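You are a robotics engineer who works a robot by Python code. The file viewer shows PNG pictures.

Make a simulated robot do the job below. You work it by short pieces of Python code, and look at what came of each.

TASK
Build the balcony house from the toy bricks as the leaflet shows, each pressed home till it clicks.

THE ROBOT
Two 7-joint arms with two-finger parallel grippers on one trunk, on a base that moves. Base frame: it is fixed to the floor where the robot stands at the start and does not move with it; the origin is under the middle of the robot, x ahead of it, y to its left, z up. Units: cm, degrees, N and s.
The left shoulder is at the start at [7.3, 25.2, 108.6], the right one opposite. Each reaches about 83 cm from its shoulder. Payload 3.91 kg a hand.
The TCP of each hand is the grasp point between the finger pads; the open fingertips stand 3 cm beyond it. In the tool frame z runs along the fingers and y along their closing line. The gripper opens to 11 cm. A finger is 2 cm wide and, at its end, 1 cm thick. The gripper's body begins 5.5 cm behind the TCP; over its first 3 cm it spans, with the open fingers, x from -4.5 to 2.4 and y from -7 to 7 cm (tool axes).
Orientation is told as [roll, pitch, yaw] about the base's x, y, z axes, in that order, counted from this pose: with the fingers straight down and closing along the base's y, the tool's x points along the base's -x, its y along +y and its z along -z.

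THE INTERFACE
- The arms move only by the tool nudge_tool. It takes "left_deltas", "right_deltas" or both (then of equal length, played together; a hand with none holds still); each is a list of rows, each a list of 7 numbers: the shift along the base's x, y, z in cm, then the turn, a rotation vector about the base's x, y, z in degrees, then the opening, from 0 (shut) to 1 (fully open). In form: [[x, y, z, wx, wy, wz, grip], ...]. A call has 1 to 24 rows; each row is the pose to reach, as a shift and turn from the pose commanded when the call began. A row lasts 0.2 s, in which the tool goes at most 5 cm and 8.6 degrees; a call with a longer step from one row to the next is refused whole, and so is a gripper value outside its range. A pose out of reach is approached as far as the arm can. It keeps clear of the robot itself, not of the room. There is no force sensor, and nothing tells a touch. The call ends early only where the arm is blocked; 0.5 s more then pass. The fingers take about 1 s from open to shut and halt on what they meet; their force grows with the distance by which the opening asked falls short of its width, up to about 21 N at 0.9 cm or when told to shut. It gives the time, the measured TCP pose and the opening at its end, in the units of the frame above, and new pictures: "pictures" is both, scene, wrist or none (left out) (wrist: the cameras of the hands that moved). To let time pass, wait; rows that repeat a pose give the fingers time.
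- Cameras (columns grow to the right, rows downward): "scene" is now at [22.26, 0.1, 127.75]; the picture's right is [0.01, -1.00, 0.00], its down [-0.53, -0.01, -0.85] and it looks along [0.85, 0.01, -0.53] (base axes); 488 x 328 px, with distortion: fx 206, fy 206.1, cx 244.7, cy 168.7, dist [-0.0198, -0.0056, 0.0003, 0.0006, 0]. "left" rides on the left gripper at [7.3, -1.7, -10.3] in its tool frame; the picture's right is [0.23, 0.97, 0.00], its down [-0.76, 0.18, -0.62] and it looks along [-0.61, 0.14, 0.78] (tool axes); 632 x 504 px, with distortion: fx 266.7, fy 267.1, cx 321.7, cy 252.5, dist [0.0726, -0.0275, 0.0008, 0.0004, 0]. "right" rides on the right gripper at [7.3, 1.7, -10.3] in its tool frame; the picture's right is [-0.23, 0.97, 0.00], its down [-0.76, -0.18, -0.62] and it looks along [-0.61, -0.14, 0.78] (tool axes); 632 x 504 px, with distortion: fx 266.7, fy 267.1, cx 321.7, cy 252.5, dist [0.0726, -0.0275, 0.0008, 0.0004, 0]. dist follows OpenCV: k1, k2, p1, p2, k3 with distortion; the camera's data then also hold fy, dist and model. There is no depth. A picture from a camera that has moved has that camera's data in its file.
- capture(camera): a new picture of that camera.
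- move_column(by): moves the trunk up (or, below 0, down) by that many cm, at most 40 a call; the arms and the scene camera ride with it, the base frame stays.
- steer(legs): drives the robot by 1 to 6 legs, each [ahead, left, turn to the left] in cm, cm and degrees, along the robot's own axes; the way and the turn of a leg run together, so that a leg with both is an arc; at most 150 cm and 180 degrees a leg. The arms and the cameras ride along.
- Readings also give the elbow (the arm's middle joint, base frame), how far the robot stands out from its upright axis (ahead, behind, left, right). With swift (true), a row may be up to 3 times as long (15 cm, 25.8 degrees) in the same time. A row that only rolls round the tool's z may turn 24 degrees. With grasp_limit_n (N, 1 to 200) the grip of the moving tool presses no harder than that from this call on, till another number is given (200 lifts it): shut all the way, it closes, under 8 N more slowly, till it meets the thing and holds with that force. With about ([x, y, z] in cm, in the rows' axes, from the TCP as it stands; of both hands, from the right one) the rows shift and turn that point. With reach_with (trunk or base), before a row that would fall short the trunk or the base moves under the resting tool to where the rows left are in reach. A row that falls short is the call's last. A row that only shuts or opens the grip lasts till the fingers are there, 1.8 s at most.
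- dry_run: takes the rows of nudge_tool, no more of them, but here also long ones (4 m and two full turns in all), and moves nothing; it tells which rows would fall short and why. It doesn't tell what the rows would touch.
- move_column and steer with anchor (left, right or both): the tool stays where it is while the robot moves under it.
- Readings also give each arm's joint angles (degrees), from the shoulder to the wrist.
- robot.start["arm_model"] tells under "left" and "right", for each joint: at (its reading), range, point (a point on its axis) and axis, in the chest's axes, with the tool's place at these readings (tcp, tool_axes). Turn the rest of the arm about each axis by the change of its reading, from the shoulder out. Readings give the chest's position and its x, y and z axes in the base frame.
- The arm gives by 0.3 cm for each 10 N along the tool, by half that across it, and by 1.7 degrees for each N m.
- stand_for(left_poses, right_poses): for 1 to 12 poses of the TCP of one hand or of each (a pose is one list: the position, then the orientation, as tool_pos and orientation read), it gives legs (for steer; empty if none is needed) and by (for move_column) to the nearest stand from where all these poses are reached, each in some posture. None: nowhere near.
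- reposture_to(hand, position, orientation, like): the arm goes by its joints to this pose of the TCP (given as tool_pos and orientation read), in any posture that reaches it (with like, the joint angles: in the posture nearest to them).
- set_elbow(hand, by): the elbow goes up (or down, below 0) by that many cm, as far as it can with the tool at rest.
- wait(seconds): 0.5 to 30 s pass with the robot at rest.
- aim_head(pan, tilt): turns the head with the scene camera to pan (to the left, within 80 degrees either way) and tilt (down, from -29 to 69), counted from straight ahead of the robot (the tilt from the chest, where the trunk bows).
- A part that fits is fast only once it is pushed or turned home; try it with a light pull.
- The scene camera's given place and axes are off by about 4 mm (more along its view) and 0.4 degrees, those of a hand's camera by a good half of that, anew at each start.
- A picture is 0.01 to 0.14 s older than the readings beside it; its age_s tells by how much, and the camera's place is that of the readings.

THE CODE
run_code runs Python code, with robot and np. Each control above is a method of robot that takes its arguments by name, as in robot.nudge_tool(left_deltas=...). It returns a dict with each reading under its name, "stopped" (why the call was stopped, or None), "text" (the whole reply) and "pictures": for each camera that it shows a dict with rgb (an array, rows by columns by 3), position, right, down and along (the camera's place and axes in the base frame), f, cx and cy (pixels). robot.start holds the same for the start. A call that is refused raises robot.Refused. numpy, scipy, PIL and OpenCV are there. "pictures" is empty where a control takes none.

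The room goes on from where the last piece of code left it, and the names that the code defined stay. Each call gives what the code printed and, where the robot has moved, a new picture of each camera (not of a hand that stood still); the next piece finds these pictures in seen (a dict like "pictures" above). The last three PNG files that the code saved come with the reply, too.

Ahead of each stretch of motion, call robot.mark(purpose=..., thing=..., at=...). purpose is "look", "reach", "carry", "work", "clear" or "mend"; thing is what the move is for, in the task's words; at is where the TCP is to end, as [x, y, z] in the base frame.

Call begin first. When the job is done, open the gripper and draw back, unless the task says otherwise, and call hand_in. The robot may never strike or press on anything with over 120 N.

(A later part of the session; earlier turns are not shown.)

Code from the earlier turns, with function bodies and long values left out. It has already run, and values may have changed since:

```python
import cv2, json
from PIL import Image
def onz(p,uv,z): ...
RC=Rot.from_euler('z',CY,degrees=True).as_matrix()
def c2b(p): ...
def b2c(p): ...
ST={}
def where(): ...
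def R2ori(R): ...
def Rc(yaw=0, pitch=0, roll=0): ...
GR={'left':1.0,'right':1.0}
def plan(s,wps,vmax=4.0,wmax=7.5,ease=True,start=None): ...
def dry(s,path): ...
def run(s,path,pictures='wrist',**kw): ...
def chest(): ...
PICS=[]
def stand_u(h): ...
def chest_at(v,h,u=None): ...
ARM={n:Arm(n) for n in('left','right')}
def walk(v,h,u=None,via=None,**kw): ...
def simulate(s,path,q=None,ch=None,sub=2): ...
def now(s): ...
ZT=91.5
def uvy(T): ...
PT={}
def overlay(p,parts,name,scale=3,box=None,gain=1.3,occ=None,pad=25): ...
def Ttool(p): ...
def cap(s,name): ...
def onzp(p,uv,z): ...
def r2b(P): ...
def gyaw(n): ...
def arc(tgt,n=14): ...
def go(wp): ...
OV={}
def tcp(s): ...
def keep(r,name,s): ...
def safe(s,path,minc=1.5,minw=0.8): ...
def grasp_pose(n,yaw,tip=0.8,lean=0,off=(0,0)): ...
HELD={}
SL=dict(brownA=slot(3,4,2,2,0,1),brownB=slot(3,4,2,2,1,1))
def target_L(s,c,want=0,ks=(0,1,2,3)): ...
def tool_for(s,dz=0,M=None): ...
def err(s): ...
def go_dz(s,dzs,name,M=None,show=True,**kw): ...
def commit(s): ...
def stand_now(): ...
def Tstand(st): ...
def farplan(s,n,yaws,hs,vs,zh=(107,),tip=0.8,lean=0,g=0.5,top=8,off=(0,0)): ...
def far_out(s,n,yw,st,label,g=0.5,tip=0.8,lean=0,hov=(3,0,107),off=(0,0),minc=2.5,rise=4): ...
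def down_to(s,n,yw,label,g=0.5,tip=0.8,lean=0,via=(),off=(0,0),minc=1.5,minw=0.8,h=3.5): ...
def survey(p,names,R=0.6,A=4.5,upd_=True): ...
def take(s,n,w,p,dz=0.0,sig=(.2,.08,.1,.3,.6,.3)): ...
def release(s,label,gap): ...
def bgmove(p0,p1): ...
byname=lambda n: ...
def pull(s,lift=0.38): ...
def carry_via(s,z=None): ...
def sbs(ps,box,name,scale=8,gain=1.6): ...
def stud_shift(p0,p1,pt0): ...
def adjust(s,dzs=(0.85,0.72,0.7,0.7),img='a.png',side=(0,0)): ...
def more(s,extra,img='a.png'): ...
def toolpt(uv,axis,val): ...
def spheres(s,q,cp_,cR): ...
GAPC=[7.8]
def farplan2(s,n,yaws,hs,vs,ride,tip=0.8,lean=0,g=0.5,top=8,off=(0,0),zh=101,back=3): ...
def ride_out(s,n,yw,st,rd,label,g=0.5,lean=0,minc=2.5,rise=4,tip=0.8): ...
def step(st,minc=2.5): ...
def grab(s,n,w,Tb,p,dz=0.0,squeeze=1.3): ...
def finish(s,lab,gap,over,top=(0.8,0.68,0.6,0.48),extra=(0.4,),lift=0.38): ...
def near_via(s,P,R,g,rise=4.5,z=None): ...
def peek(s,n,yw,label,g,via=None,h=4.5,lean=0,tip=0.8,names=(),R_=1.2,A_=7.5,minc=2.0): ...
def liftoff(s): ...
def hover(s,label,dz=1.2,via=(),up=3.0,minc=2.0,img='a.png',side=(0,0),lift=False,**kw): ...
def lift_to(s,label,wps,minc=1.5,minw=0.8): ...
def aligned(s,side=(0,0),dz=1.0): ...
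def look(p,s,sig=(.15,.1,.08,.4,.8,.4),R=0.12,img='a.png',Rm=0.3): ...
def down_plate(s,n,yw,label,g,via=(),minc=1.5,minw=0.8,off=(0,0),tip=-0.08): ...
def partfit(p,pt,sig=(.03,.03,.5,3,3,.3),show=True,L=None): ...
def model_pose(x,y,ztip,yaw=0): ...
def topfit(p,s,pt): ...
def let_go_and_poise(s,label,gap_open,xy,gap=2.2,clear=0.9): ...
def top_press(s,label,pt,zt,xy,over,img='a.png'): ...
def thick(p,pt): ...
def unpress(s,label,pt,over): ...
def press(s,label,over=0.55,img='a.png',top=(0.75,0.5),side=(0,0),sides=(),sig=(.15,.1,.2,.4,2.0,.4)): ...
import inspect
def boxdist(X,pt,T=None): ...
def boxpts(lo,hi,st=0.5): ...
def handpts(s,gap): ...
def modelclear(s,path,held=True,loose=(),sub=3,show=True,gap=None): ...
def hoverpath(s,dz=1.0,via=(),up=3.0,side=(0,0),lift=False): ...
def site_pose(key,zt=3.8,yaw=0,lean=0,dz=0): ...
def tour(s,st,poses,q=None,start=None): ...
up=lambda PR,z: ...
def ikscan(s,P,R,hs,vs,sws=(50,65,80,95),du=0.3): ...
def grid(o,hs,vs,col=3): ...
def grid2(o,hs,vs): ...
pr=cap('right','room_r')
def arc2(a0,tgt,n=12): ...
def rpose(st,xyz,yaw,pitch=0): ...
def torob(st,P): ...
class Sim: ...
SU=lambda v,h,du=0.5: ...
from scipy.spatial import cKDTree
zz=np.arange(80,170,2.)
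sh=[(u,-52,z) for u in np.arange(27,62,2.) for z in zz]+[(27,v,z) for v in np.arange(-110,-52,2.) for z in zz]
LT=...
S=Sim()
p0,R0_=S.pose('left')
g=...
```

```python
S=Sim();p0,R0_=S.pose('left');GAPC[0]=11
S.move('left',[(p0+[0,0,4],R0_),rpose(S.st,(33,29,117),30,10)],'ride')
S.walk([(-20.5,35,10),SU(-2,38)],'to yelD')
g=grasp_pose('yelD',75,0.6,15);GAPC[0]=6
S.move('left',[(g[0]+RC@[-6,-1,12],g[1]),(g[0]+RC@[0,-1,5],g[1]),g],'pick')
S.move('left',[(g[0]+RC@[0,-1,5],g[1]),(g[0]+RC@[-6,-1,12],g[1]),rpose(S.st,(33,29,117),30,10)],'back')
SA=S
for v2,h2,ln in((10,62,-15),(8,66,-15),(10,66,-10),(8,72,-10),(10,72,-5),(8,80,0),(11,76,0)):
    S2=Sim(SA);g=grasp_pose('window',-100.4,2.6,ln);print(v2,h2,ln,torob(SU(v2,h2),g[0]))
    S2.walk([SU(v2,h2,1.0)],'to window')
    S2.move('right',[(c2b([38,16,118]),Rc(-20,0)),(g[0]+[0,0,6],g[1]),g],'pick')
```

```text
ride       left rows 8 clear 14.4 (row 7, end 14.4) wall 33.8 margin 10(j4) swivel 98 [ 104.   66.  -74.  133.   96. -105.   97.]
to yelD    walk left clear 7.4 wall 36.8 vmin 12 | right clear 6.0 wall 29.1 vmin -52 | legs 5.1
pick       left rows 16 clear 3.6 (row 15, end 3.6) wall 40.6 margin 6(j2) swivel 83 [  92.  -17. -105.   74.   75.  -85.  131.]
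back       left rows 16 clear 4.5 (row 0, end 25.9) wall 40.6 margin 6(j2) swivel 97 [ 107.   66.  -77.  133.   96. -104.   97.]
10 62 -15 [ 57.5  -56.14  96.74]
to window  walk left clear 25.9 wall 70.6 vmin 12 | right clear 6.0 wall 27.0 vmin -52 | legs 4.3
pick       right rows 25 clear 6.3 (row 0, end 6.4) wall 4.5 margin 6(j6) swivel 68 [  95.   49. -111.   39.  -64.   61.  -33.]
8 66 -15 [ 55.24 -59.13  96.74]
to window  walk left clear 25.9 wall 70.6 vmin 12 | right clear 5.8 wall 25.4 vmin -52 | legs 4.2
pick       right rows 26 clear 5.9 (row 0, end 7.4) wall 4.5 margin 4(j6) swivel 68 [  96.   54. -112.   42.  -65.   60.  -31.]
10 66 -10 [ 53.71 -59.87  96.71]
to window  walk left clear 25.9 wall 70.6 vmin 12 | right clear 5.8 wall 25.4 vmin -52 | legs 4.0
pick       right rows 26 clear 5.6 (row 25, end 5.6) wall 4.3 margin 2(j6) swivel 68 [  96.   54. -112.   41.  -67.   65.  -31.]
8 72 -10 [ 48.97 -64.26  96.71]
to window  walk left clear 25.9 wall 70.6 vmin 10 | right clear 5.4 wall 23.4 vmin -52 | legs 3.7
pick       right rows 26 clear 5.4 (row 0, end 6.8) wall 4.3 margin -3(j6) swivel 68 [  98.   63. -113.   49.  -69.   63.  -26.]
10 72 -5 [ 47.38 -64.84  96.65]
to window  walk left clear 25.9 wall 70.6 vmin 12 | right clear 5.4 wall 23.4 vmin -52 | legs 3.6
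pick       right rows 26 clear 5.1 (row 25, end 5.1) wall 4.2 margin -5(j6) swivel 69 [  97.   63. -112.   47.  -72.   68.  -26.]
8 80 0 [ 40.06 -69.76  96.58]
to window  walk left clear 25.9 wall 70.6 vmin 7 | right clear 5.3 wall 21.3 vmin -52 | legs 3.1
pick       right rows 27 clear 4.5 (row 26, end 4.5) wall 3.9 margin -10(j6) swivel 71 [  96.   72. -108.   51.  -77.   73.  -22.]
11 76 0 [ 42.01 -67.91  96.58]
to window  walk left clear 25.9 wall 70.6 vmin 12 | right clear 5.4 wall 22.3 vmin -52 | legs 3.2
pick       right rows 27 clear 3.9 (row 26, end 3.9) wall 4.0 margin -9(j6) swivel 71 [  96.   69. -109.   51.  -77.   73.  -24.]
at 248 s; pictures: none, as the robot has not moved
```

```python
S=Sim(SA);gw=grasp_pose('window',-100.4,2.6,-15)
S.walk([SU(10,62,1.0)],'to window')
S.move('right',[(c2b([42,16,116]),Rc(-25,0)),(gw[0]+[0,0,6],gw[1]),gw],'pick')
print(torob(S.st,c2b([42,16,116])))
S.move('right',[(gw[0]+[0,0,6],gw[1]),(c2b([42,14,114]),Rc(-60,-15)),rpose(S.st,(38,-30,126),-70,-15)],'back')
SB=S
for v3,h3 in((97,10),(100,0),(94,0),(92,8),(104,0),(88,0)):
    S=Sim(SB);print('stand',v3,h3)
    S.walk([(-22,20,20),(-21.5,v3,h3)],'to site')
    g=site_pose('yelR1',3.8,0,15);S.move('left',[up(g,5),g],'yel');S.move('left',[up(g,6),rpose(S.st,(33,29,117),30,10)],'back')
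    g=site_pose('window',5.6,0,-15);S.move('right',[up(g,8),g],'win')
    g=grasp_pose('dark',gyaw('dark')-90+180*0,0,0);S2=Sim(S);S2.move('right',[up(site_pose('window',5.6,0,-15),5),up(g,6),g],'dark')
```

```text
to window  walk left clear 25.9 wall 70.6 vmin 12 | right clear 6.0 wall 27.0 vmin -52 | legs 4.3
pick       right rows 25 clear 6.4 (row 24, end 6.4) wall 4.5 margin 8(j6) swivel 68 [  95.   49. -111.   39.  -64.   61.  -33.]
[ 36.79 -56.4  116.  ]
back       right rows 18 clear 3.8 (row 14, end 5.5) wall 4.5 margin 11(j6) swivel 91 [ 132.   61. -100.  104.  -55.   99.  -63.]
stand 97 10
to site    walk left clear 12.5 wall 50.0 vmin 16 | right clear 5.2 wall 26.0 vmin -31 | legs 5.6
yel        left rows 12 clear 10.2 (row 10, end 10.3) wall 44.0 margin 11(j4) swivel 89 [ 95.   8. -96. 109.  70. -85.  92.]
back       left rows 12 clear 10.2 (row 0, end 12.5) wall 44.0 margin 11(j4) swivel 96 [ 107.   66.  -78.  133.   96. -103.   97.]
win        right rows 13 clear 9.8 (row 12, end 9.8) wall 30.5 margin 18(j6) swivel 77 [ 102.   13. -105.   84.  -70.   80. -102.]
dark       right rows 22 clear 10.4 (row 0, end 16.6) wall 8.6 margin -109(j4) swivel -100 [  63.  -56. -112. -107.  -60.  103.  -75.]
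stand 100 0
to site    walk left clear 9.5 wall 44.9 vmin 16 | right clear 5.2 wall 26.0 vmin -31 | legs 5.6
yel        left rows 11 clear 5.6 (row 9, end 5.8) wall 43.1 margin 11(j4) swivel 89 [ 95.  12. -96. 112.  69. -88. 101.]
back       left rows 11 clear 5.6 (row 0, end 9.5) wall 43.1 margin 11(j4) swivel 96 [ 108.   66.  -78.  133.   97. -103.   97.]
win        right rows 14 clear 12.1 (row 13, end 12.1) wall 30.6 margin 18(j6) swivel 77 [ 101.    5. -104.   77.  -70.   82. -111.]
dark       right rows 22 clear 11.5 (row 16, end 22.3) wall 13.0 margin -151(j4) swivel -118 [  86.  -18. -121.   -3.  -58.   80.  -28.]
stand 94 0
to site    walk left clear 12.6 wall 44.9 vmin 16 | right clear 5.2 wall 26.0 vmin -31 | legs 5.6
yel        left rows 10 clear 6.9 (row 7, end 7.1) wall 43.7 margin 11(j4) swivel 90 [ 94.  23. -95. 121.  68. -88.  98.]
back       left rows 10 clear 6.9 (row 0, end 12.6) wall 43.7 margin 11(j4) swivel 96 [ 107.   66.  -78.  133.   96. -103.   97.]
win        right rows 15 clear 9.6 (row 0, end 12.3) wall 30.6 margin 17(j2) swivel 77 [ 101.   -6. -104.   65.  -68.   83. -112.]
dark       right rows 22 clear 12.3 (row 21, end 12.3) wall 15.7 margin -404(j1) swivel 83 [-459. -229.  250. -131.   78. -291.  -25.]
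stand 92 8
to site    walk left clear 13.9 wall 48.9 vmin 16 | right clear 5.2 wall 26.0 vmin -31 | legs 5.6
yel        left rows 11 clear 10.8 (row 8, end 11.0) wall 44.0 margin 11(j4) swivel 90 [ 94.  19. -95. 116.  68. -86.  90.]
back       left rows 11 clear 10.8 (row 0, end 14.8) wall 44.0 margin 11(j4) swivel 97 [ 107.   66.  -78.  133.   96. -104.   97.]
win        right rows 14 clear 10.2 (row 13, end 10.2) wall 30.5 margin 18(j6) swivel 77 [ 101.    1. -104.   71.  -68.   81. -105.]
dark       right rows 22 clear 3.4 (row 21, end 3.4) wall 13.3 margin -563(j6) swivel 146 [ 217.  528.  -50.  -95.  571. -678.  -54.]
stand 104 0
to site    walk left clear 7.5 wall 44.9 vmin 16 | right clear 5.2 wall 26.0 vmin -31 | legs 5.6
yel        left rows 12 clear 5.4 (row 10, end 5.5) wall 42.8 margin 11(j4) swivel 88 [ 96.   5. -97. 106.  71. -87. 102.]
back       left rows 12 clear 5.4 (row 0, end 7.5) wall 42.8 margin 11(j4) swivel 96 [ 108.   66.  -78.  133.   97. -103.   97.]
win        right rows 14 clear 12.4 (row 13, end 12.4) wall 30.6 margin 18(j6) swivel 78 [ 102.   11. -104.   83.  -71.   82. -111.]
dark       right rows 22 clear 0.3 (row 18, end 4.5) wall 12.0 margin -8525(j1) swivel 64 [-7828. -2464.  4736.   259.  1374. -3346.  -947.]
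stand 88 0
to site    walk left clear 13.9 wall 44.9 vmin 16 | right clear 5.2 wall 26.0 vmin -31 | legs 5.6
yel        left rows 9 clear 9.3 (row 6, end 9.7) wall 43.7 margin 11(j4) swivel 91 [ 92.  34. -94. 127.  66. -88.  93.]
back       left rows 9 clear 9.3 (row 1, end 15.8) wall 43.8 margin 11(j4) swivel 97 [ 107.   66.  -78.  133.   96. -104.   97.]
win        right rows 17 clear 6.1 (row 0, end 13.6) wall 30.7 margin 4(j2) swivel 77 [  99.  -19. -104.   48.  -67.   86. -116.]
dark       right rows 22 clear 6.4 (row 14, end 33.2) wall 22.0 margin -1612(j4) swivel 129 [1051. -434. -541. 1519.  918. -179. -535.]
at 248 s; pictures: none, as the robot has not moved
```

```python
s='left';n='yelD';lab="fourth yellow 2x2 brick";GAPC[0]=11
g=grasp_pose(n,75,0.6,15);p0,R0_=tcp(s);rd=rpose(stand_now(),(33,29,117),30,10)
pa=plan(s,[(p0+[0,0,4],R0_,None),(rd[0],rd[1],0.5)])
o=modelclear(s,pa)
if o[:,0].min()>0.8 and safe(s,pa,5):
    robot.mark(purpose="reach",thing=lab,at=list(map(float,g[0])))
    run(s,pa,pictures=None);now(s)
    wp=[(-21,35,10),SU(-2,38,0.8)];S=Sim();c=S.walk(wp)
    if c[0]>4.5 and c[2]>4:
        r=go(wp);print(r['stopped']);where()
        pl=cap('left','S1_l');pr=cap('right','S1_r')
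```

```text
model clearance fingers [ 1.1  2.   5.2  8.1 10.2 12.4 14.8 16.9] 
  body 7.6 held 
rows 8 leaflet 14.4 (row 7) wall 33.9 margin [66. 51. 60. 10. 68. 10. 74.] end q [ 104.   65.  -75.  133.   96. -105.   98.] swivel 98
t 250.0 left tcp [ 21.02  81.92 117.03] rpy [ 0.2 -9.9  7.9] gap 5.46 q [ 109.4   65.5  -78.6  133.3   97.4 -103.7   97.9] swivel 96 leaflet 14.5 wall 36.8
           walk left clear 8.0 wall 37.1 vmin 12 | right clear 6.2 wall 29.6 vmin -52 | legs 5.2
t 257.0 stand [-23.99  -0.18] 37.3
None
t 257.0 base uv [-23.99  -0.18] hd 37.3 out [36.9, 28.0, 61.0, 65.1] trunk [-50.5, 0.9]
  left tcp [-15.26  42.68 117.05] ori [0.1, -10.3, 45.8] gap 5.46 elbow [-43.13  53.32 128.65] q [109.3, 65.7, -78.6, 133.7, 96.9, -103.5, 98.0]
  right tcp [ 26.56 -14.45 125.89] ori [-0.2, -20.2, 15.7] gap 10.96 elbow [ 14.82 -44.3  128.04] q [143.0, 87.6, -96.1, 125.7, -79.0, 103.4, -140.8]
at 257 s; pictures: scene, right, left
```

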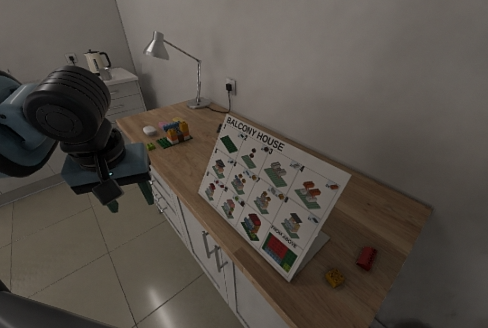

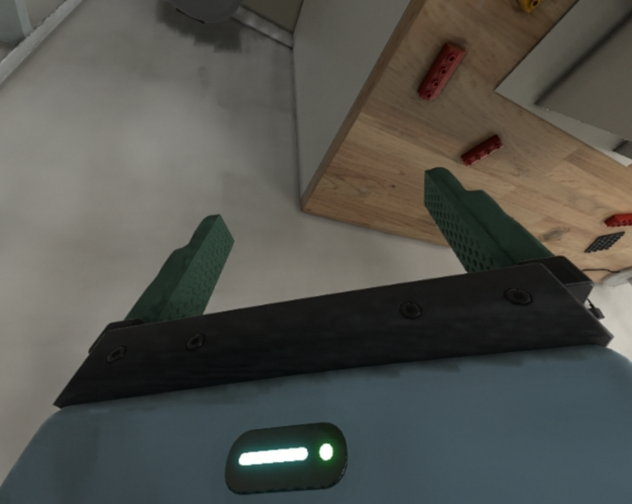

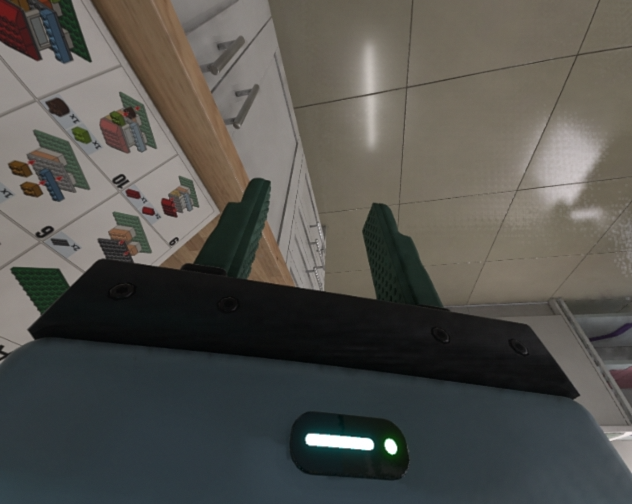

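```python
survey(pr,['slopeA','slopeB'],R=1.2,A=6)
GAPC[0]=6
for ln in(15,20):
  for yw in(75,):
    g=grasp_pose(n,yw,0.6,ln);S=Sim();S.move('left',[(g[0]+RC@[-7,-1.5,12],g[1]),(g[0]+RC@[0,-1,5],g[1]),g],'pick%d'%ln)
def armgap(qL,qR):
    CL,rL=ARM['left'].spheres(np.atleast_2d(qL),*chest());CR,rR=ARM['right'].spheres(np.atleast_2d(qR),*chest())
    n_=max(len(CL),len(CR));CL=np.broadcast_to(CL,(n_,)+CL.shape[1:]);CR=np.broadcast_to(CR,(n_,)+CR.shape[1:])
    d=np.linalg.norm(CL[:,:,None]-CR[:,None],axis=-1)-np.asarray(rL).reshape(-1)[:,None]-np.asarray(rR).reshape(-1)[None];return d.min()
g=grasp_pose(n,75,0.6,15)
pa=plan(s,[(g[0]+RC@[-7,-1.5,12],g[1],0.5),(g[0]+RC@[0,-0.8,4.8],g[1],0.5)]);pa+=[pa[-1]]
print('arm gap',armgap(simulate(s,pa),ST['right_joint angles']));print(safe(s,pa,3))
```

```text
seen slopeA [ 0.04 -0.28 -0.13] good 0.65
  seen slopeB [ 0.07 -0.1  -0.05] good 0.74
pick15     left rows 17 clear 3.6 (row 16, end 3.6) wall 40.6 margin 2(j2) swivel 80 [  93.  -20. -108.   70.   79.  -83.  131.]
pick20     left rows 17 clear 4.4 (row 16, end 4.4) wall 40.8 margin -0(j2) swivel 77 [  94.  -23. -110.   69.   77.  -85.  133.]
arm gap 12.711896939429558
rows 16 leaflet 5.2 (row 14) wall 40.6 margin [56.  3. 44.  6. 63. 12. 21.] end q [  99.  -20. -103.   72.   82.  -88.  131.] swivel 80
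NOT RUN: left hand would fall short: row 15, 16 (row 15: the arm would meet the robot's body; short by 1.6 cm and 0.0 degrees; no clear posture reaches the last pose from here; it does with the base -7.1 cm ahead and -7.1 to the left; it does with the tool turned by [-9.0, -12.0, -4.0] degrees about the base axes; with reach_with the robot looks for a place from which the rows are in reach)
False
at 257 s; pictures: scene
```

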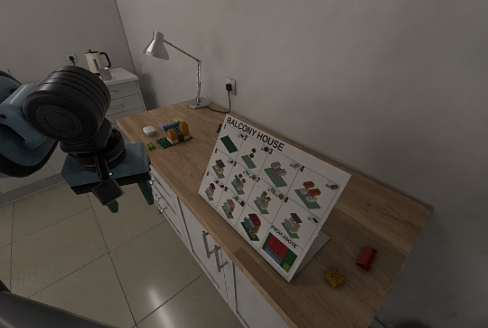

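```python
def dry_from(s,st,poses):
    Mv=Tstand(stand_now())@inv(Tstand(st));pa=plan(s,[(ap(Mv,P[None])[0],Mv[:3,:3]@R,GR[s]) for P,R in poses]);return dry(s,pa)
for v1,h1 in((-4,37),(-6,35),(-8,35),(-6,32),(-9,37)):
    st=SU(v1,h1,0.8);S=Sim();print(v1,h1);S.walk([st]);ps=[(g[0]+RC@[-7,-1.5,12],g[1]),(g[0]+RC@[0,-0.8,4.8],g[1]),g];S.move('left',ps);print('   ',dry_from(s,st,ps)[:150])
```

```text
-4 37
           walk left clear 25.6 wall 70.0 vmin 10 | right clear 5.7 wall 29.8 vmin -55 | legs 5.4
           left rows 16 clear 3.6 (row 15, end 3.6) wall 40.6 margin 6(j4) swivel 81 [  93.  -13. -106.   76.   77.  -84.  130.]
    every row is in reach
-6 35
           walk left clear 24.0 wall 68.2 vmin 9 | right clear 6.3 wall 30.2 vmin -58 | legs 5.4
           left rows 15 clear 3.6 (row 14, end 3.6) wall 40.6 margin 7(j4) swivel 82 [  93.   -8. -106.   80.   75.  -84.  131.]
    every row is in reach
-8 35
           walk left clear 24.0 wall 68.2 vmin 7 | right clear 6.1 wall 30.2 vmin -60 | legs 5.4
           left rows 15 clear 3.6 (row 14, end 3.6) wall 40.6 margin 8(j4) swivel 82 [  93.   -5. -105.   81.   74.  -84.  130.]
    every row is in reach
-6 32
           walk left clear 21.7 wall 65.5 vmin 9 | right clear 7.2 wall 30.5 vmin -60 | legs 5.4
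           left rows 15 clear 3.6 (row 14, end 3.6) wall 40.6 margin 7(j4) swivel 82 [  93.   -4. -105.   84.   75.  -85.  134.]
    every row is in reach
-9 37
           walk left clear 25.6 wall 70.0 vmin 5 | right clear 5.1 wall 29.8 vmin -60 | legs 5.4
           left rows 15 clear 3.6 (row 14, end 3.6) wall 40.6 margin 8(j4) swivel 83 [  92.   -7. -105.   78.   74.  -84.  126.]
    every row is in reach
at 257 s; pictures: scene
```

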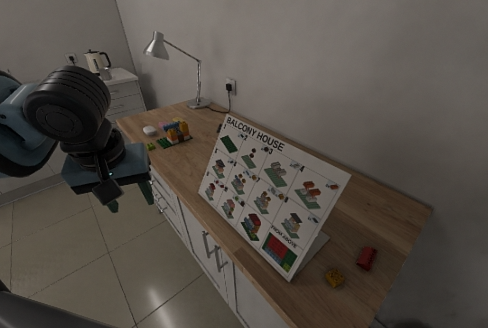

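```python
r=go([SU(-5.5,35,0.8)])
pa=plan(s,[(g[0]+RC@[-7,-1.5,12],g[1],0.5),(g[0]+RC@[0,-0.6,4.8],g[1],0.5)]);pa+=[pa[-1]]
print('arm gap',armgap(simulate(s,pa),ST['right_joint angles']))
if safe(s,pa,3):
    r=run(s,pa);now(s);p=keep(r,'hv_yelD',s);survey(p,[n],1.2,7.5);survey(p,['slopeB']);print(uvy(PT[n]['T']));overlay(p,[PT[n]],'a.png',5,None,1.5,pad=50)
```

```text
t 258.5 stand [-23.08  -5.77] 35.1
arm gap 18.209073005795677
rows 15 leaflet 5.0 (row 13) wall 40.6 margin [58. 15. 45.  7. 65. 12. 25.] end q [  99.   -8. -102.   82.   79.  -88.  132.] swivel 81
t 261.8 left tcp [15.35  9.49 99.61] rpy [ -0.2 -14.6  74.8] gap 5.46 q [  98.8   -8.1 -102.3   82.2   80.1  -87.4  131.6] swivel 81 leaflet 4.9 wall 40.6
  seen yelD [-0.05  0.03 -0.91] good 0.93
  seen slopeB [-0.05  0.2  -0.06] good 0.73
[ 15.51  10.73  90.98  -0.    -0.   -16.16]
at 262 s; pictures: scene, right, left, a.png
```

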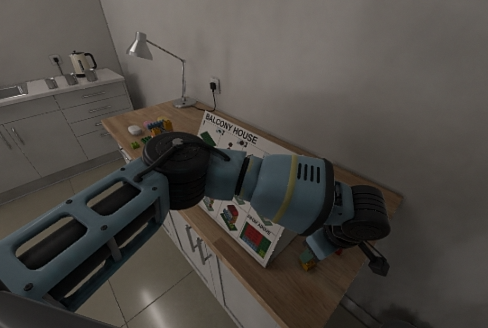

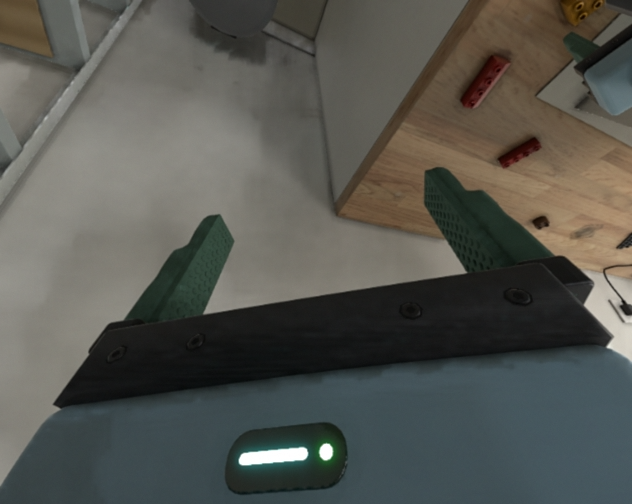

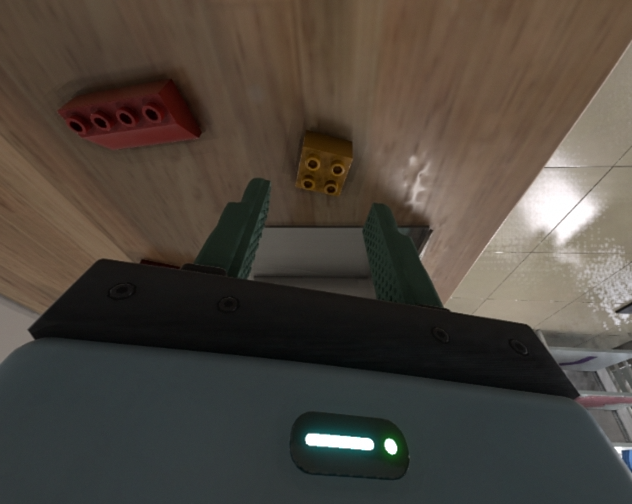

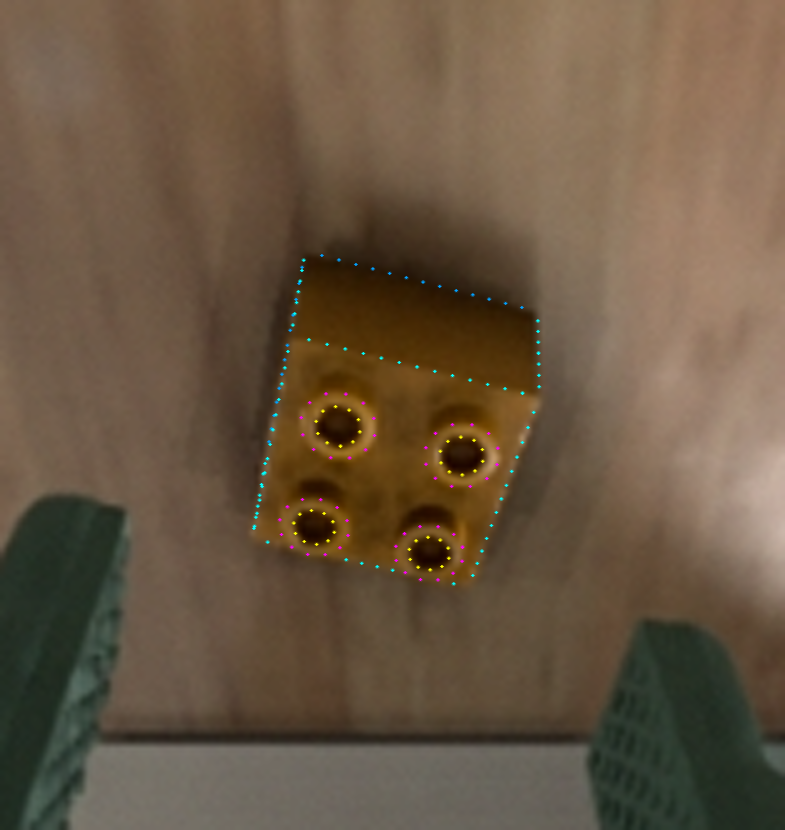

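```python
yw=gyaw(n)+90
p=down_to(s,n,yw,lab,0.5,0.55,lean=15,h=2.5,minc=2.5)
if p is not None and p['good']>0.6 and abs((inv(Ttool(p))@p['Tb'])[1,3])<0.3:
    pg=take(s,n,3.17,p);HELD[s]['L']=target_L(s,SL['yelR1'],0)
    print(uvy(T4(*tool_for(s)[::-1])))
    overlay(pg,[HELD[s]['pt']],'a.png',5,None,1.5,pad=50)
```

```text
rows 3 leaflet 3.5 (row 2) wall 40.6 margin [72. 14. 41. 62. 85. 29. 41.] end q [  94.   -9. -106.   80.   76.  -83.  131.] swivel 81
t 262.8 left tcp [15.45 10.27 94.7 ] rpy [  0.2 -15.3  74.2] gap 5.46 q [  94.    -8.7 -105.9   79.2   75.6  -84.   130.6] swivel 81 leaflet 3.4 wall 40.3
 pre yelD [ 15.44  10.78  90.98 -16.3 ] was [ 15.51  10.73 -16.16] good 0.82 in tool [0.41 0.11 3.71]
 gap 3.1
 held yelD shift [-0.    0.01  0.01 -0.02  0.02  0.02] sd [0.04 0.02 0.07 0.29 0.53 0.28] good 0.85 rms 0.32 in tool [0.42 0.   3.7 ]
[ 15.21  98.47 101.69 179.97  15.32 179.28]
at 264 s; pictures: scene, left, a.png
```

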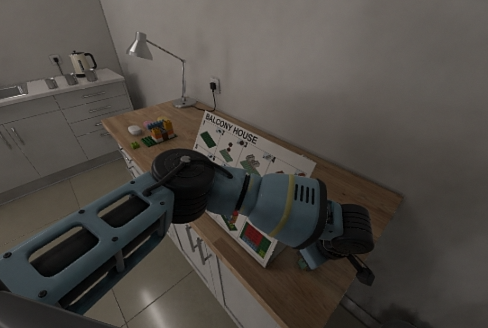

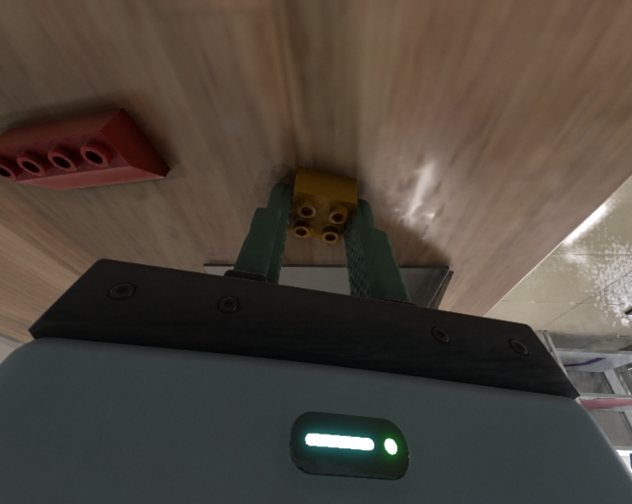

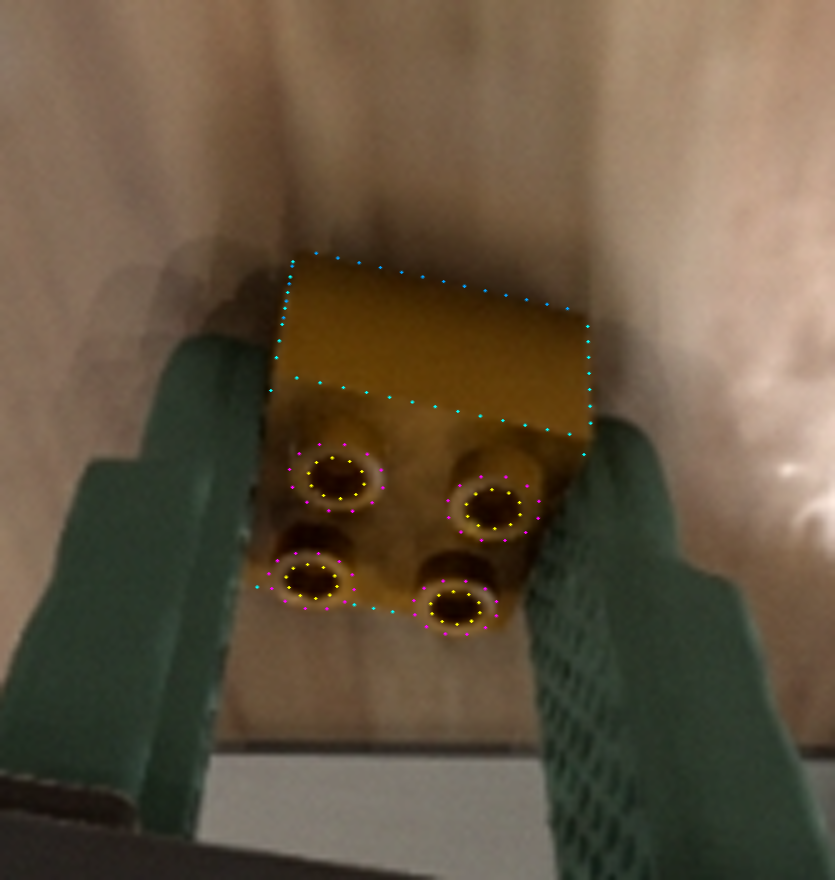

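```python
p0,R0_=tcp(s);rd=rpose(stand_now(),(33,29,117),20,12)
p=lift_to(s,lab,[(p0+RC@[0,-0.6,5],None,None),(p0+RC@[-7,-1.5,12],None,None),(rd[0],rd[1],None)],minc=3)
if p is not None:
    GAPC[0]=11
    st=SU(10,62,1.2);S=Sim();c=S.walk([st])
    GAPC[0]=5;gw=grasp_pose('window',-100.4,2.6,-15);psw=[(c2b([42,16,116]),Rc(-25,0)),(gw[0]+[0,0,6],gw[1]),gw]
    S.move('right',psw);print(dry_from('right',st,psw))
```

```text
rows 17 leaflet 3.4 (row 0) wall 40.6 margin [58. 15. 41.  5. 66. 14. 28.] end q [ 111.   68.  -80.  136.   96. -101.   88.] swivel 96
t 267.8 left tcp [-12.63  36.85 116.81] rpy [  0.  -11.9  54.8] gap 3.1 q [ 109.3   67.5  -78.8  135.4   95.2 -101.1   87.6] swivel 96 leaflet 24.0 wall 68.4
 held yelD shift [ 0.03  0.01 -0.04 -0.02  0.02  0.01] sd [0.05 0.02 0.08 0.29 0.66 0.27] good 0.82 rms 0.35 in tool [0.39 0.02 3.73]
           walk left clear 22.6 wall 68.6 vmin 9 | right clear 4.8 wall 27.1 vmin -58 | legs 4.2
           right rows 25 clear 6.0 (row 24, end 6.0) wall 4.5 margin 8(j6) swivel 68 [  95.   49. -111.   38.  -64.   61.  -34.]
every row is in reach
at 268 s; pictures: scene, left
```

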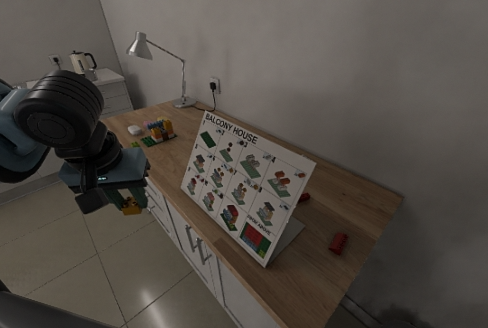

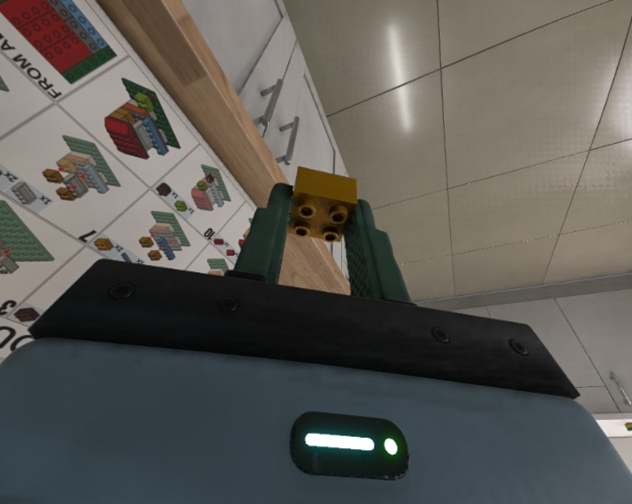

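```python
s='right';n='window';labw="window"
robot.mark(purpose="reach",thing=labw,at=list(map(float,gw[0])))
r=go([st]);OV.clear();print(r['stopped']);now(s)
GAPC[0]=8
pa=plan(s,[(psw[0][0],psw[0][1],0.55),(gw[0]+[0,0,5.0],gw[1],0.36)]);pa+=[pa[-1]]
S=Sim();S.move('right',psw)
if safe(s,pa,4,3):
    r=run(s,pa);now(s);p=keep(r,'hv_window',s);survey(p,[n],1.2,7.5);survey(p,['round','slopeA']);print(uvy(PT[n]['T']));overlay(p,[PT[n]],'a.png',5,None,1.5,pad=50)
```

```text
STOPPED: stopped in leg 1: the robot was blocked (the scanner: something stands in the base's way); the commanded pose is now the measured one
t 270.5 stand [-22.67  -5.36] 35.5
stopped in leg 1: the robot was blocked (the scanner: something stands in the base's way); the commanded pose is now the measured one
t 270.5 right tcp [ 27.15 -20.83 125.93] rpy [  0.  -20.2  35.7] gap 10.96 q [ 143.    87.6  -96.1  125.7  -79.   103.4 -140.8] swivel 110 leaflet 6.0 wall 30.0
           right rows 24 clear 4.0 (row 1, end 25.5) wall -0.8 margin -2449(j4) swivel -50 [ -350. -1228.   664. -1351. -1176.    91.  2072.]
rows 23 leaflet -6.3 (row 21) wall 13.3 margin [-9816. -5824. -1297. -7581. -2811. -8984. -6621.] end q [-9882.  2055.   262. -5977. -1273.  9099. -1577.] swivel -64
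NOT RUN: right hand would fall short: row 11, 12, 13, 14, 15, 16, 17, 18, 19, 20, 21, 22, 23 (row 11: the arm is stretched; short by 1.0 cm and 2.0 degrees; no clear posture reaches the last pose from here; it does with the base 20.0 cm ahead and 0.0 to the left and the trunk moved by -15.0; with reach_with the robot looks for a place from which the rows are in reach)
at 270 s; pictures: scene, right, left
```

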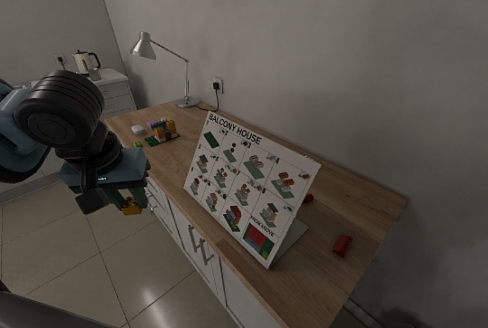

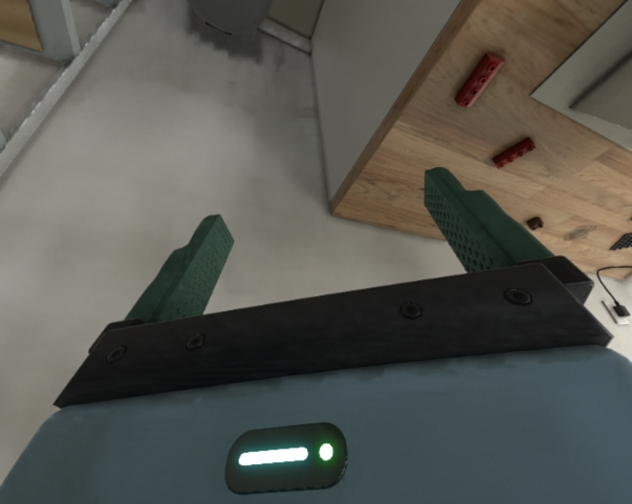

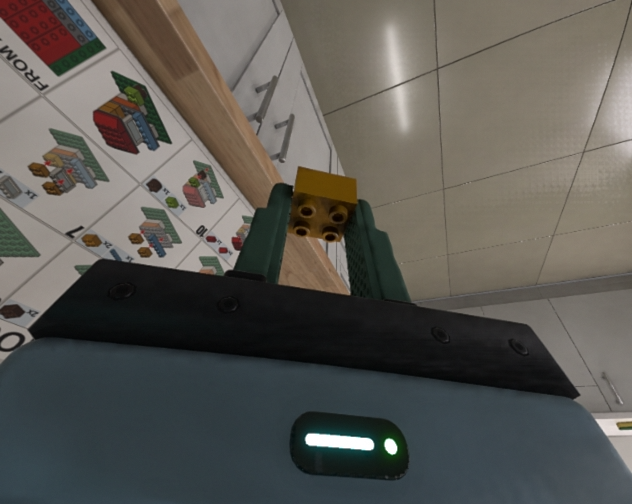

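```python
for k in('S0','S1','S3','S4','S5','S6','S7','S8','S9'):
    d=globals()[k];a=np.array(d['along'])@RC;rr=np.array(d['right'])@RC;print(k,b2c(d['position']).round(1),'look yaw %.1f'%np.degrees(np.arctan2(a[1],a[0])),'tilt %.0f'%np.degrees(np.arcsin(-a[2])))
ps=robot.capture(camera='scene')['pictures']['scene'];d=ps;a=np.array(d['along'])@RC;print('now',b2c(d['position']),np.degrees(np.arctan2(a[1],a[0])),stand_now())
for p_ in PICS[:12]: print(p_['name'],uvy(Ttool(p_)).round(1))
Image.fromarray(cv2.resize(np.clip(ps['rgb']*1.6,0,255).astype(np.uint8),None,fx=2.5,fy=2.5,interpolation=cv2.INTER_CUBIC)).save('s.png')
print(robot.stand_for(right_poses=[[*map(float,gw[0]),*map(float,R2ori(gw[1]))]]))
```

```text
S0 [-21.1  -5.  127.8] look yaw 22.2 tilt 32
S1 [-24.9  -0.6 127.7] look yaw 59.5 tilt 32
S3 [-15.5  47.1 127.1] look yaw -0.6 tilt 36
S4 [-26.7  47.3 145.3] look yaw -0.7 tilt 36
S5 [-13.   71.3 143.5] look yaw 0.2 tilt 48
S6 [-10.5  95.3 143.5] look yaw -20.9 tilt 48
S7 [-10.3 102.3 144.8] look yaw 29.1 tilt 38
S8 [ -8.4  74.9 144.9] look yaw -3.3 tilt 38
S9 [-13.9  74.  144.9] look yaw 2.0 tilt 38
now [-15.25   2.44 144.68] 47.494346428884505 (np.float64(-22.668246496744718), np.float64(-5.361221946797304), 35.5)
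V1 [  29.1   72.   124.9 -180.    -8.1 -170.2]
V2 [ 32.8  50.6 125.  180.   -7.9 178.1]
V4 [ 45.9  23.8 106.  179.9  -0.   89.9]
V5 [  46.4   21.6   94.2 -180.    -0.1   89.6]
V6 [  46.4   21.6   94.  -180.    -0.1   89.6]
V7 [  46.4   21.6   94.  -179.9    0.1   89.4]
V8 [  46.4   21.6   95.3 -179.9   -0.1   89.6]
V9 [  42.7   78.6  111.1 -179.9    0.2   98.8]
V10 [  18.5  101.9   94.1  180.    -0.2 -179.6]
W1 [   9.7  129.6  114.   179.8   -0.1 -137.9]
V11 [  22.8   66.9  125.9 -180.    20.2 -162.6]
W2 [  23.2   92.9  114.   180.    -0.  -166.5]
{'stopped': None, 'text': 'legs: [[15.0, 22.5, 0.0], [0.0, 0.0, 60.0]]\nby: 0.0', 'legs': [[15.0, 22.5, 0.0], [0.0, 0.0, 60.0]], 'by': 0.0, 'pictures': {}}
at 270 s; pictures: scene, s.png
```

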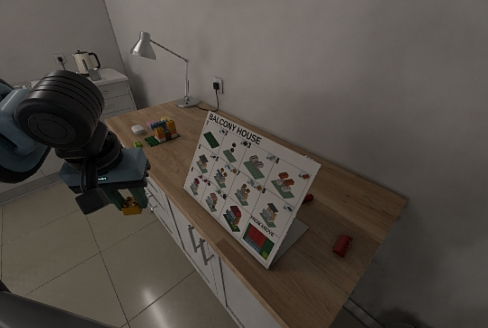

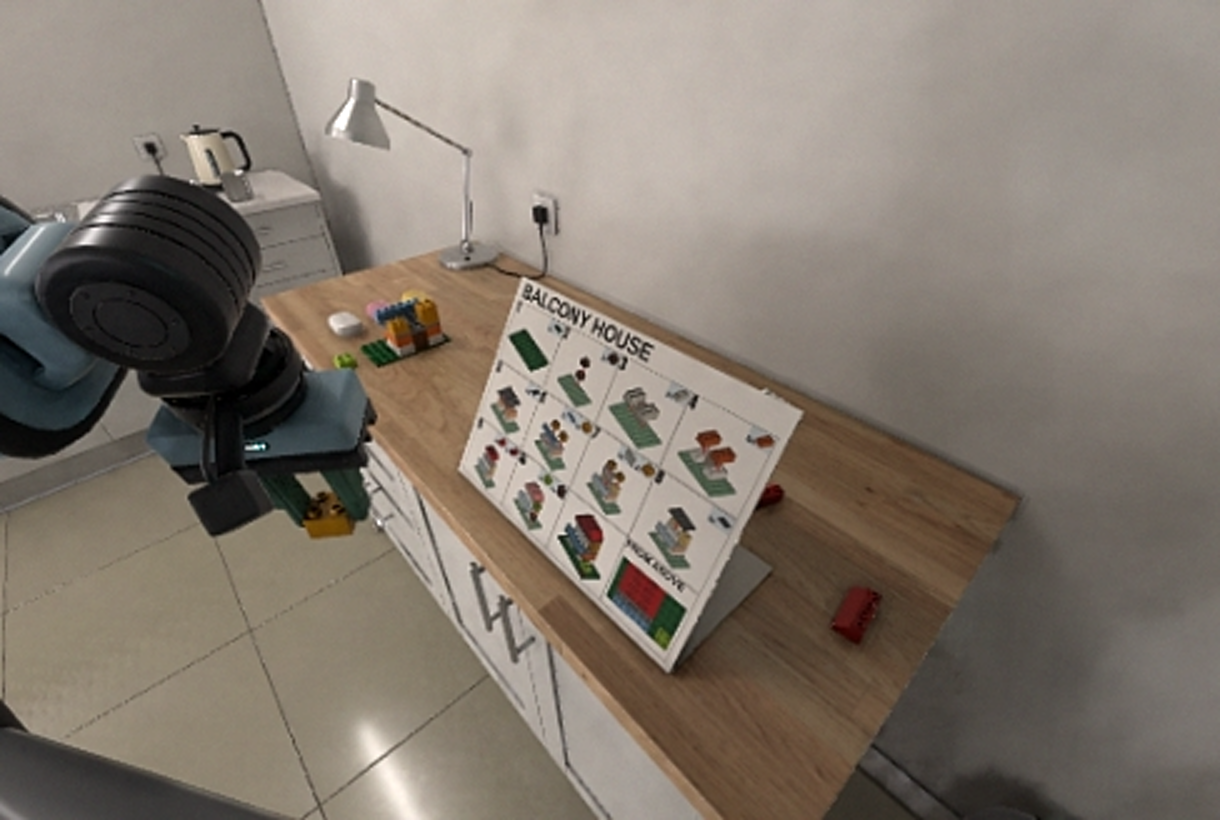

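```python
GAPC[0]=11
wp=[(-31,1,47),SU(10,62,1.2)];S=Sim();c=S.walk(wp)
if c[0]>4.5:
    r=go(wp);print(r['stopped']);now(s)
    S=Sim();GAPC[0]=5;S.move('right',psw)
```

```text
walk left clear 22.5 wall 68.5 vmin 9 | right clear 5.8 wall 27.3 vmin -57 | legs 5.1
t 273.6 stand [-25.53   9.67] 61.9
None
t 273.6 right tcp [ 26.13  18.36 125.91] rpy [ -0.1 -20.3  62.1] gap 10.96 q [ 143.    87.6  -96.1  125.7  -78.9  103.4 -140.8] swivel 110 leaflet 5.3 wall 27.8
           right rows 25 clear 5.3 (row 24, end 5.3) wall 4.5 margin 9(j6) swivel 69 [  94.   47. -110.   34.  -63.   62.  -36.]
at 274 s; pictures: scene, right, left
```

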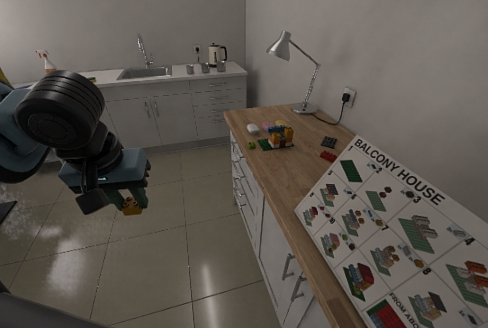

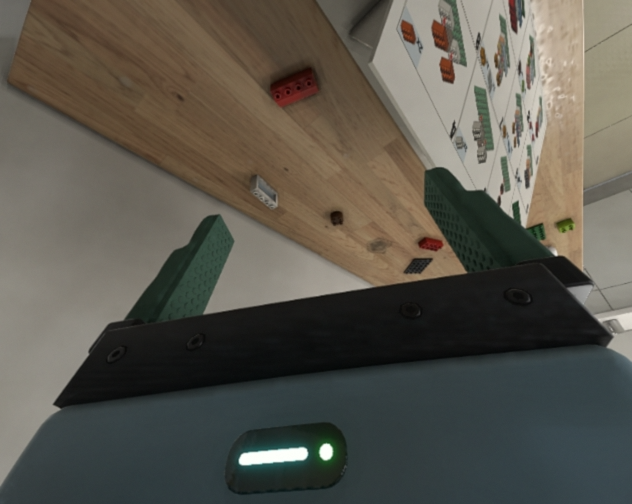

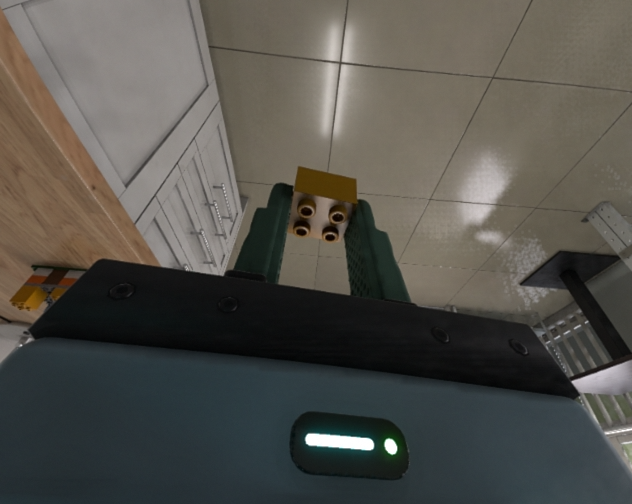

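```python
pr=cap('right','S2_r');survey(pr,['slopeA','window','round'],R=1.0,A=6)
gw=grasp_pose('window',gyaw('window')-90,2.6,-15);GAPC[0]=8
pa=plan(s,[(psw[0][0],psw[0][1],0.6),(gw[0]+[0,0,4.2],gw[1],0.36)]);pa+=[pa[-1]]
if safe(s,pa,4,3):
    r=run(s,pa);now(s);p=keep(r,'hv_window',s);survey(p,[n],1.2,7.5);print(uvy(PT[n]['T']));overlay(p,[PT[n]],'a.png',5,None,1.5,pad=50)
```

```text
seen slopeA [ 0.06  0.21 -0.04] good 0.78
  seen window [ 0.24 -0.14 -1.38] good 0.70
  seen round [0.2  0.07 5.35] good 0.38
rows 25 leaflet 5.6 (row 0) wall 4.3 margin [27. 58. 33. 19. 76.  8. 34.] end q [ 101.   50. -112.   39.  -65.   65.  -32.] swivel 70
t 279.2 right tcp [ 52.08  34.32 101.01] rpy [  -0.2   15.1 -101.5] gap 3.95 q [ 101.5   51.3 -110.3   41.   -66.7   65.3  -31.1] swivel 72 leaflet 7.3 wall 4.5
  seen window [-0.23  0.13  2.02] good 0.78
[52.17 35.32 90.98  0.   -0.   -9.73]
at 279 s; pictures: scene, right, a.png
```

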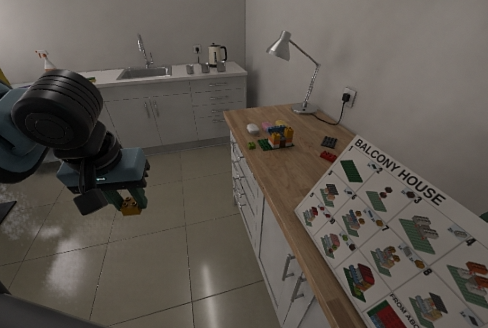

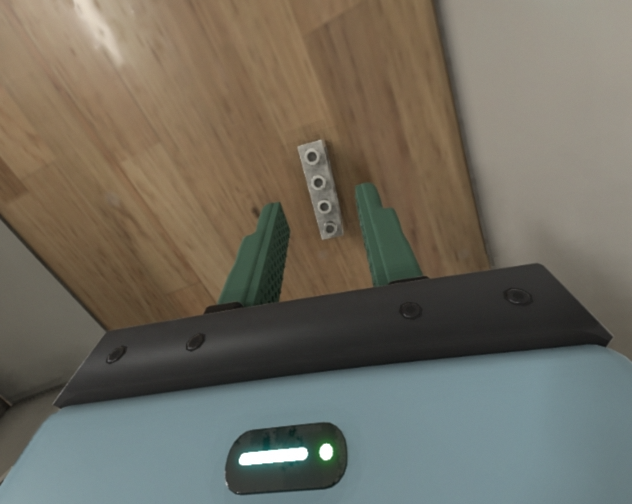

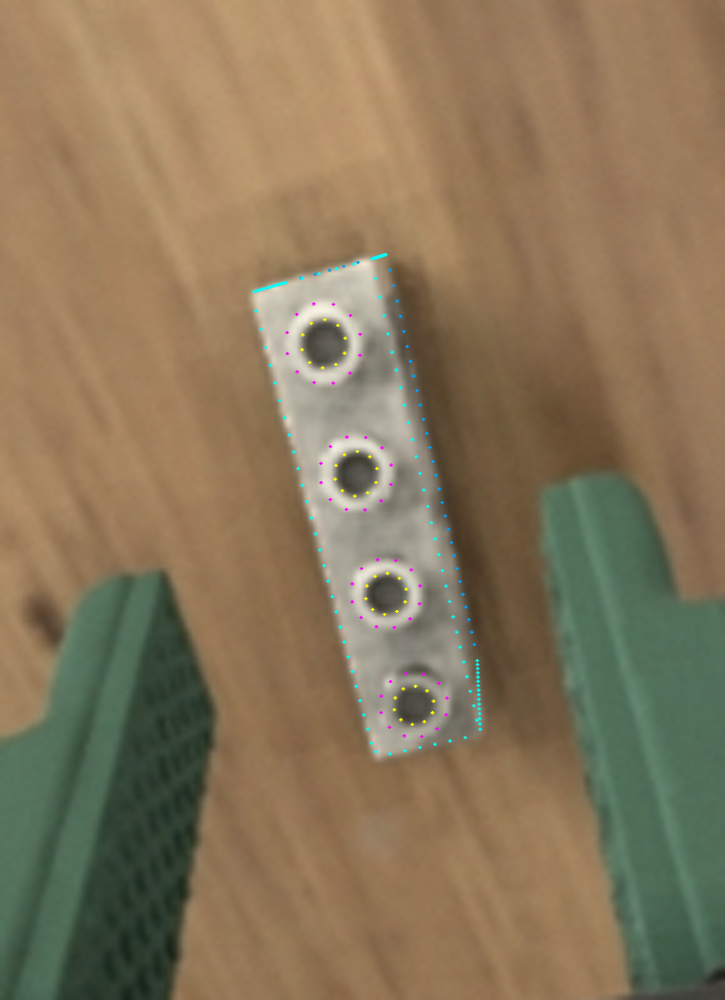

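```python
yw=gyaw(n)-90;GAPC[0]=5
p=down_to(s,n,yw,labw,0.33,2.45,lean=-15,off=(0.4,0),h=2.2,minc=3.5,minw=3)
if p is not None and p['good']>0.6:
    Mt=inv(Ttool(p))@p['Tb'];print('beam centre in tool',ap(Mt,np.array([[0,0,3.55]])))
    if abs(Mt[1,3])<0.3:
        pg=take(s,n,1.57,p);HELD[s]['L']=target_L(s,SL['window'],0,ks=(1,3))
        print(uvy(T4(*tool_for(s)[::-1])))
        overlay(pg,[HELD[s]['pt']],'a.png',5,None,1.3,pad=50)
```

```text
rows 3 leaflet 4.4 (row 2) wall 4.4 margin [ 71.  70.  37.  31.  98.  50. 135.] end q [  95.   47. -109.   33.  -64.   63.  -37.] swivel 69
t 280.3 right tcp [52.24 35.   96.48] rpy [   0.4   14.6 -100.1] gap 3.67 q [  94.3   46.4 -108.2   32.   -64.1   63.1  -37.1] swivel 70 leaflet 3.9 wall 4.4
 pre window [52.18 35.38 91.   -9.4 ] was [52.17 35.32 -9.73] good 0.83 in tool [-1.04 -0.19  5.46]
beam centre in tool [[-0.14 -0.17  2.02]]
 gap 1.45
 held window shift [0.05 0.   0.05 0.   0.1  0.01] sd [0.04 0.02 0.08 0.28 0.43 0.26] good 0.79 rms 0.52 in tool [-1.08  0.    5.41]
[  19.35  102.43  101.6  -179.99  -14.61  179.29]
at 281 s; pictures: scene, right, a.png
```

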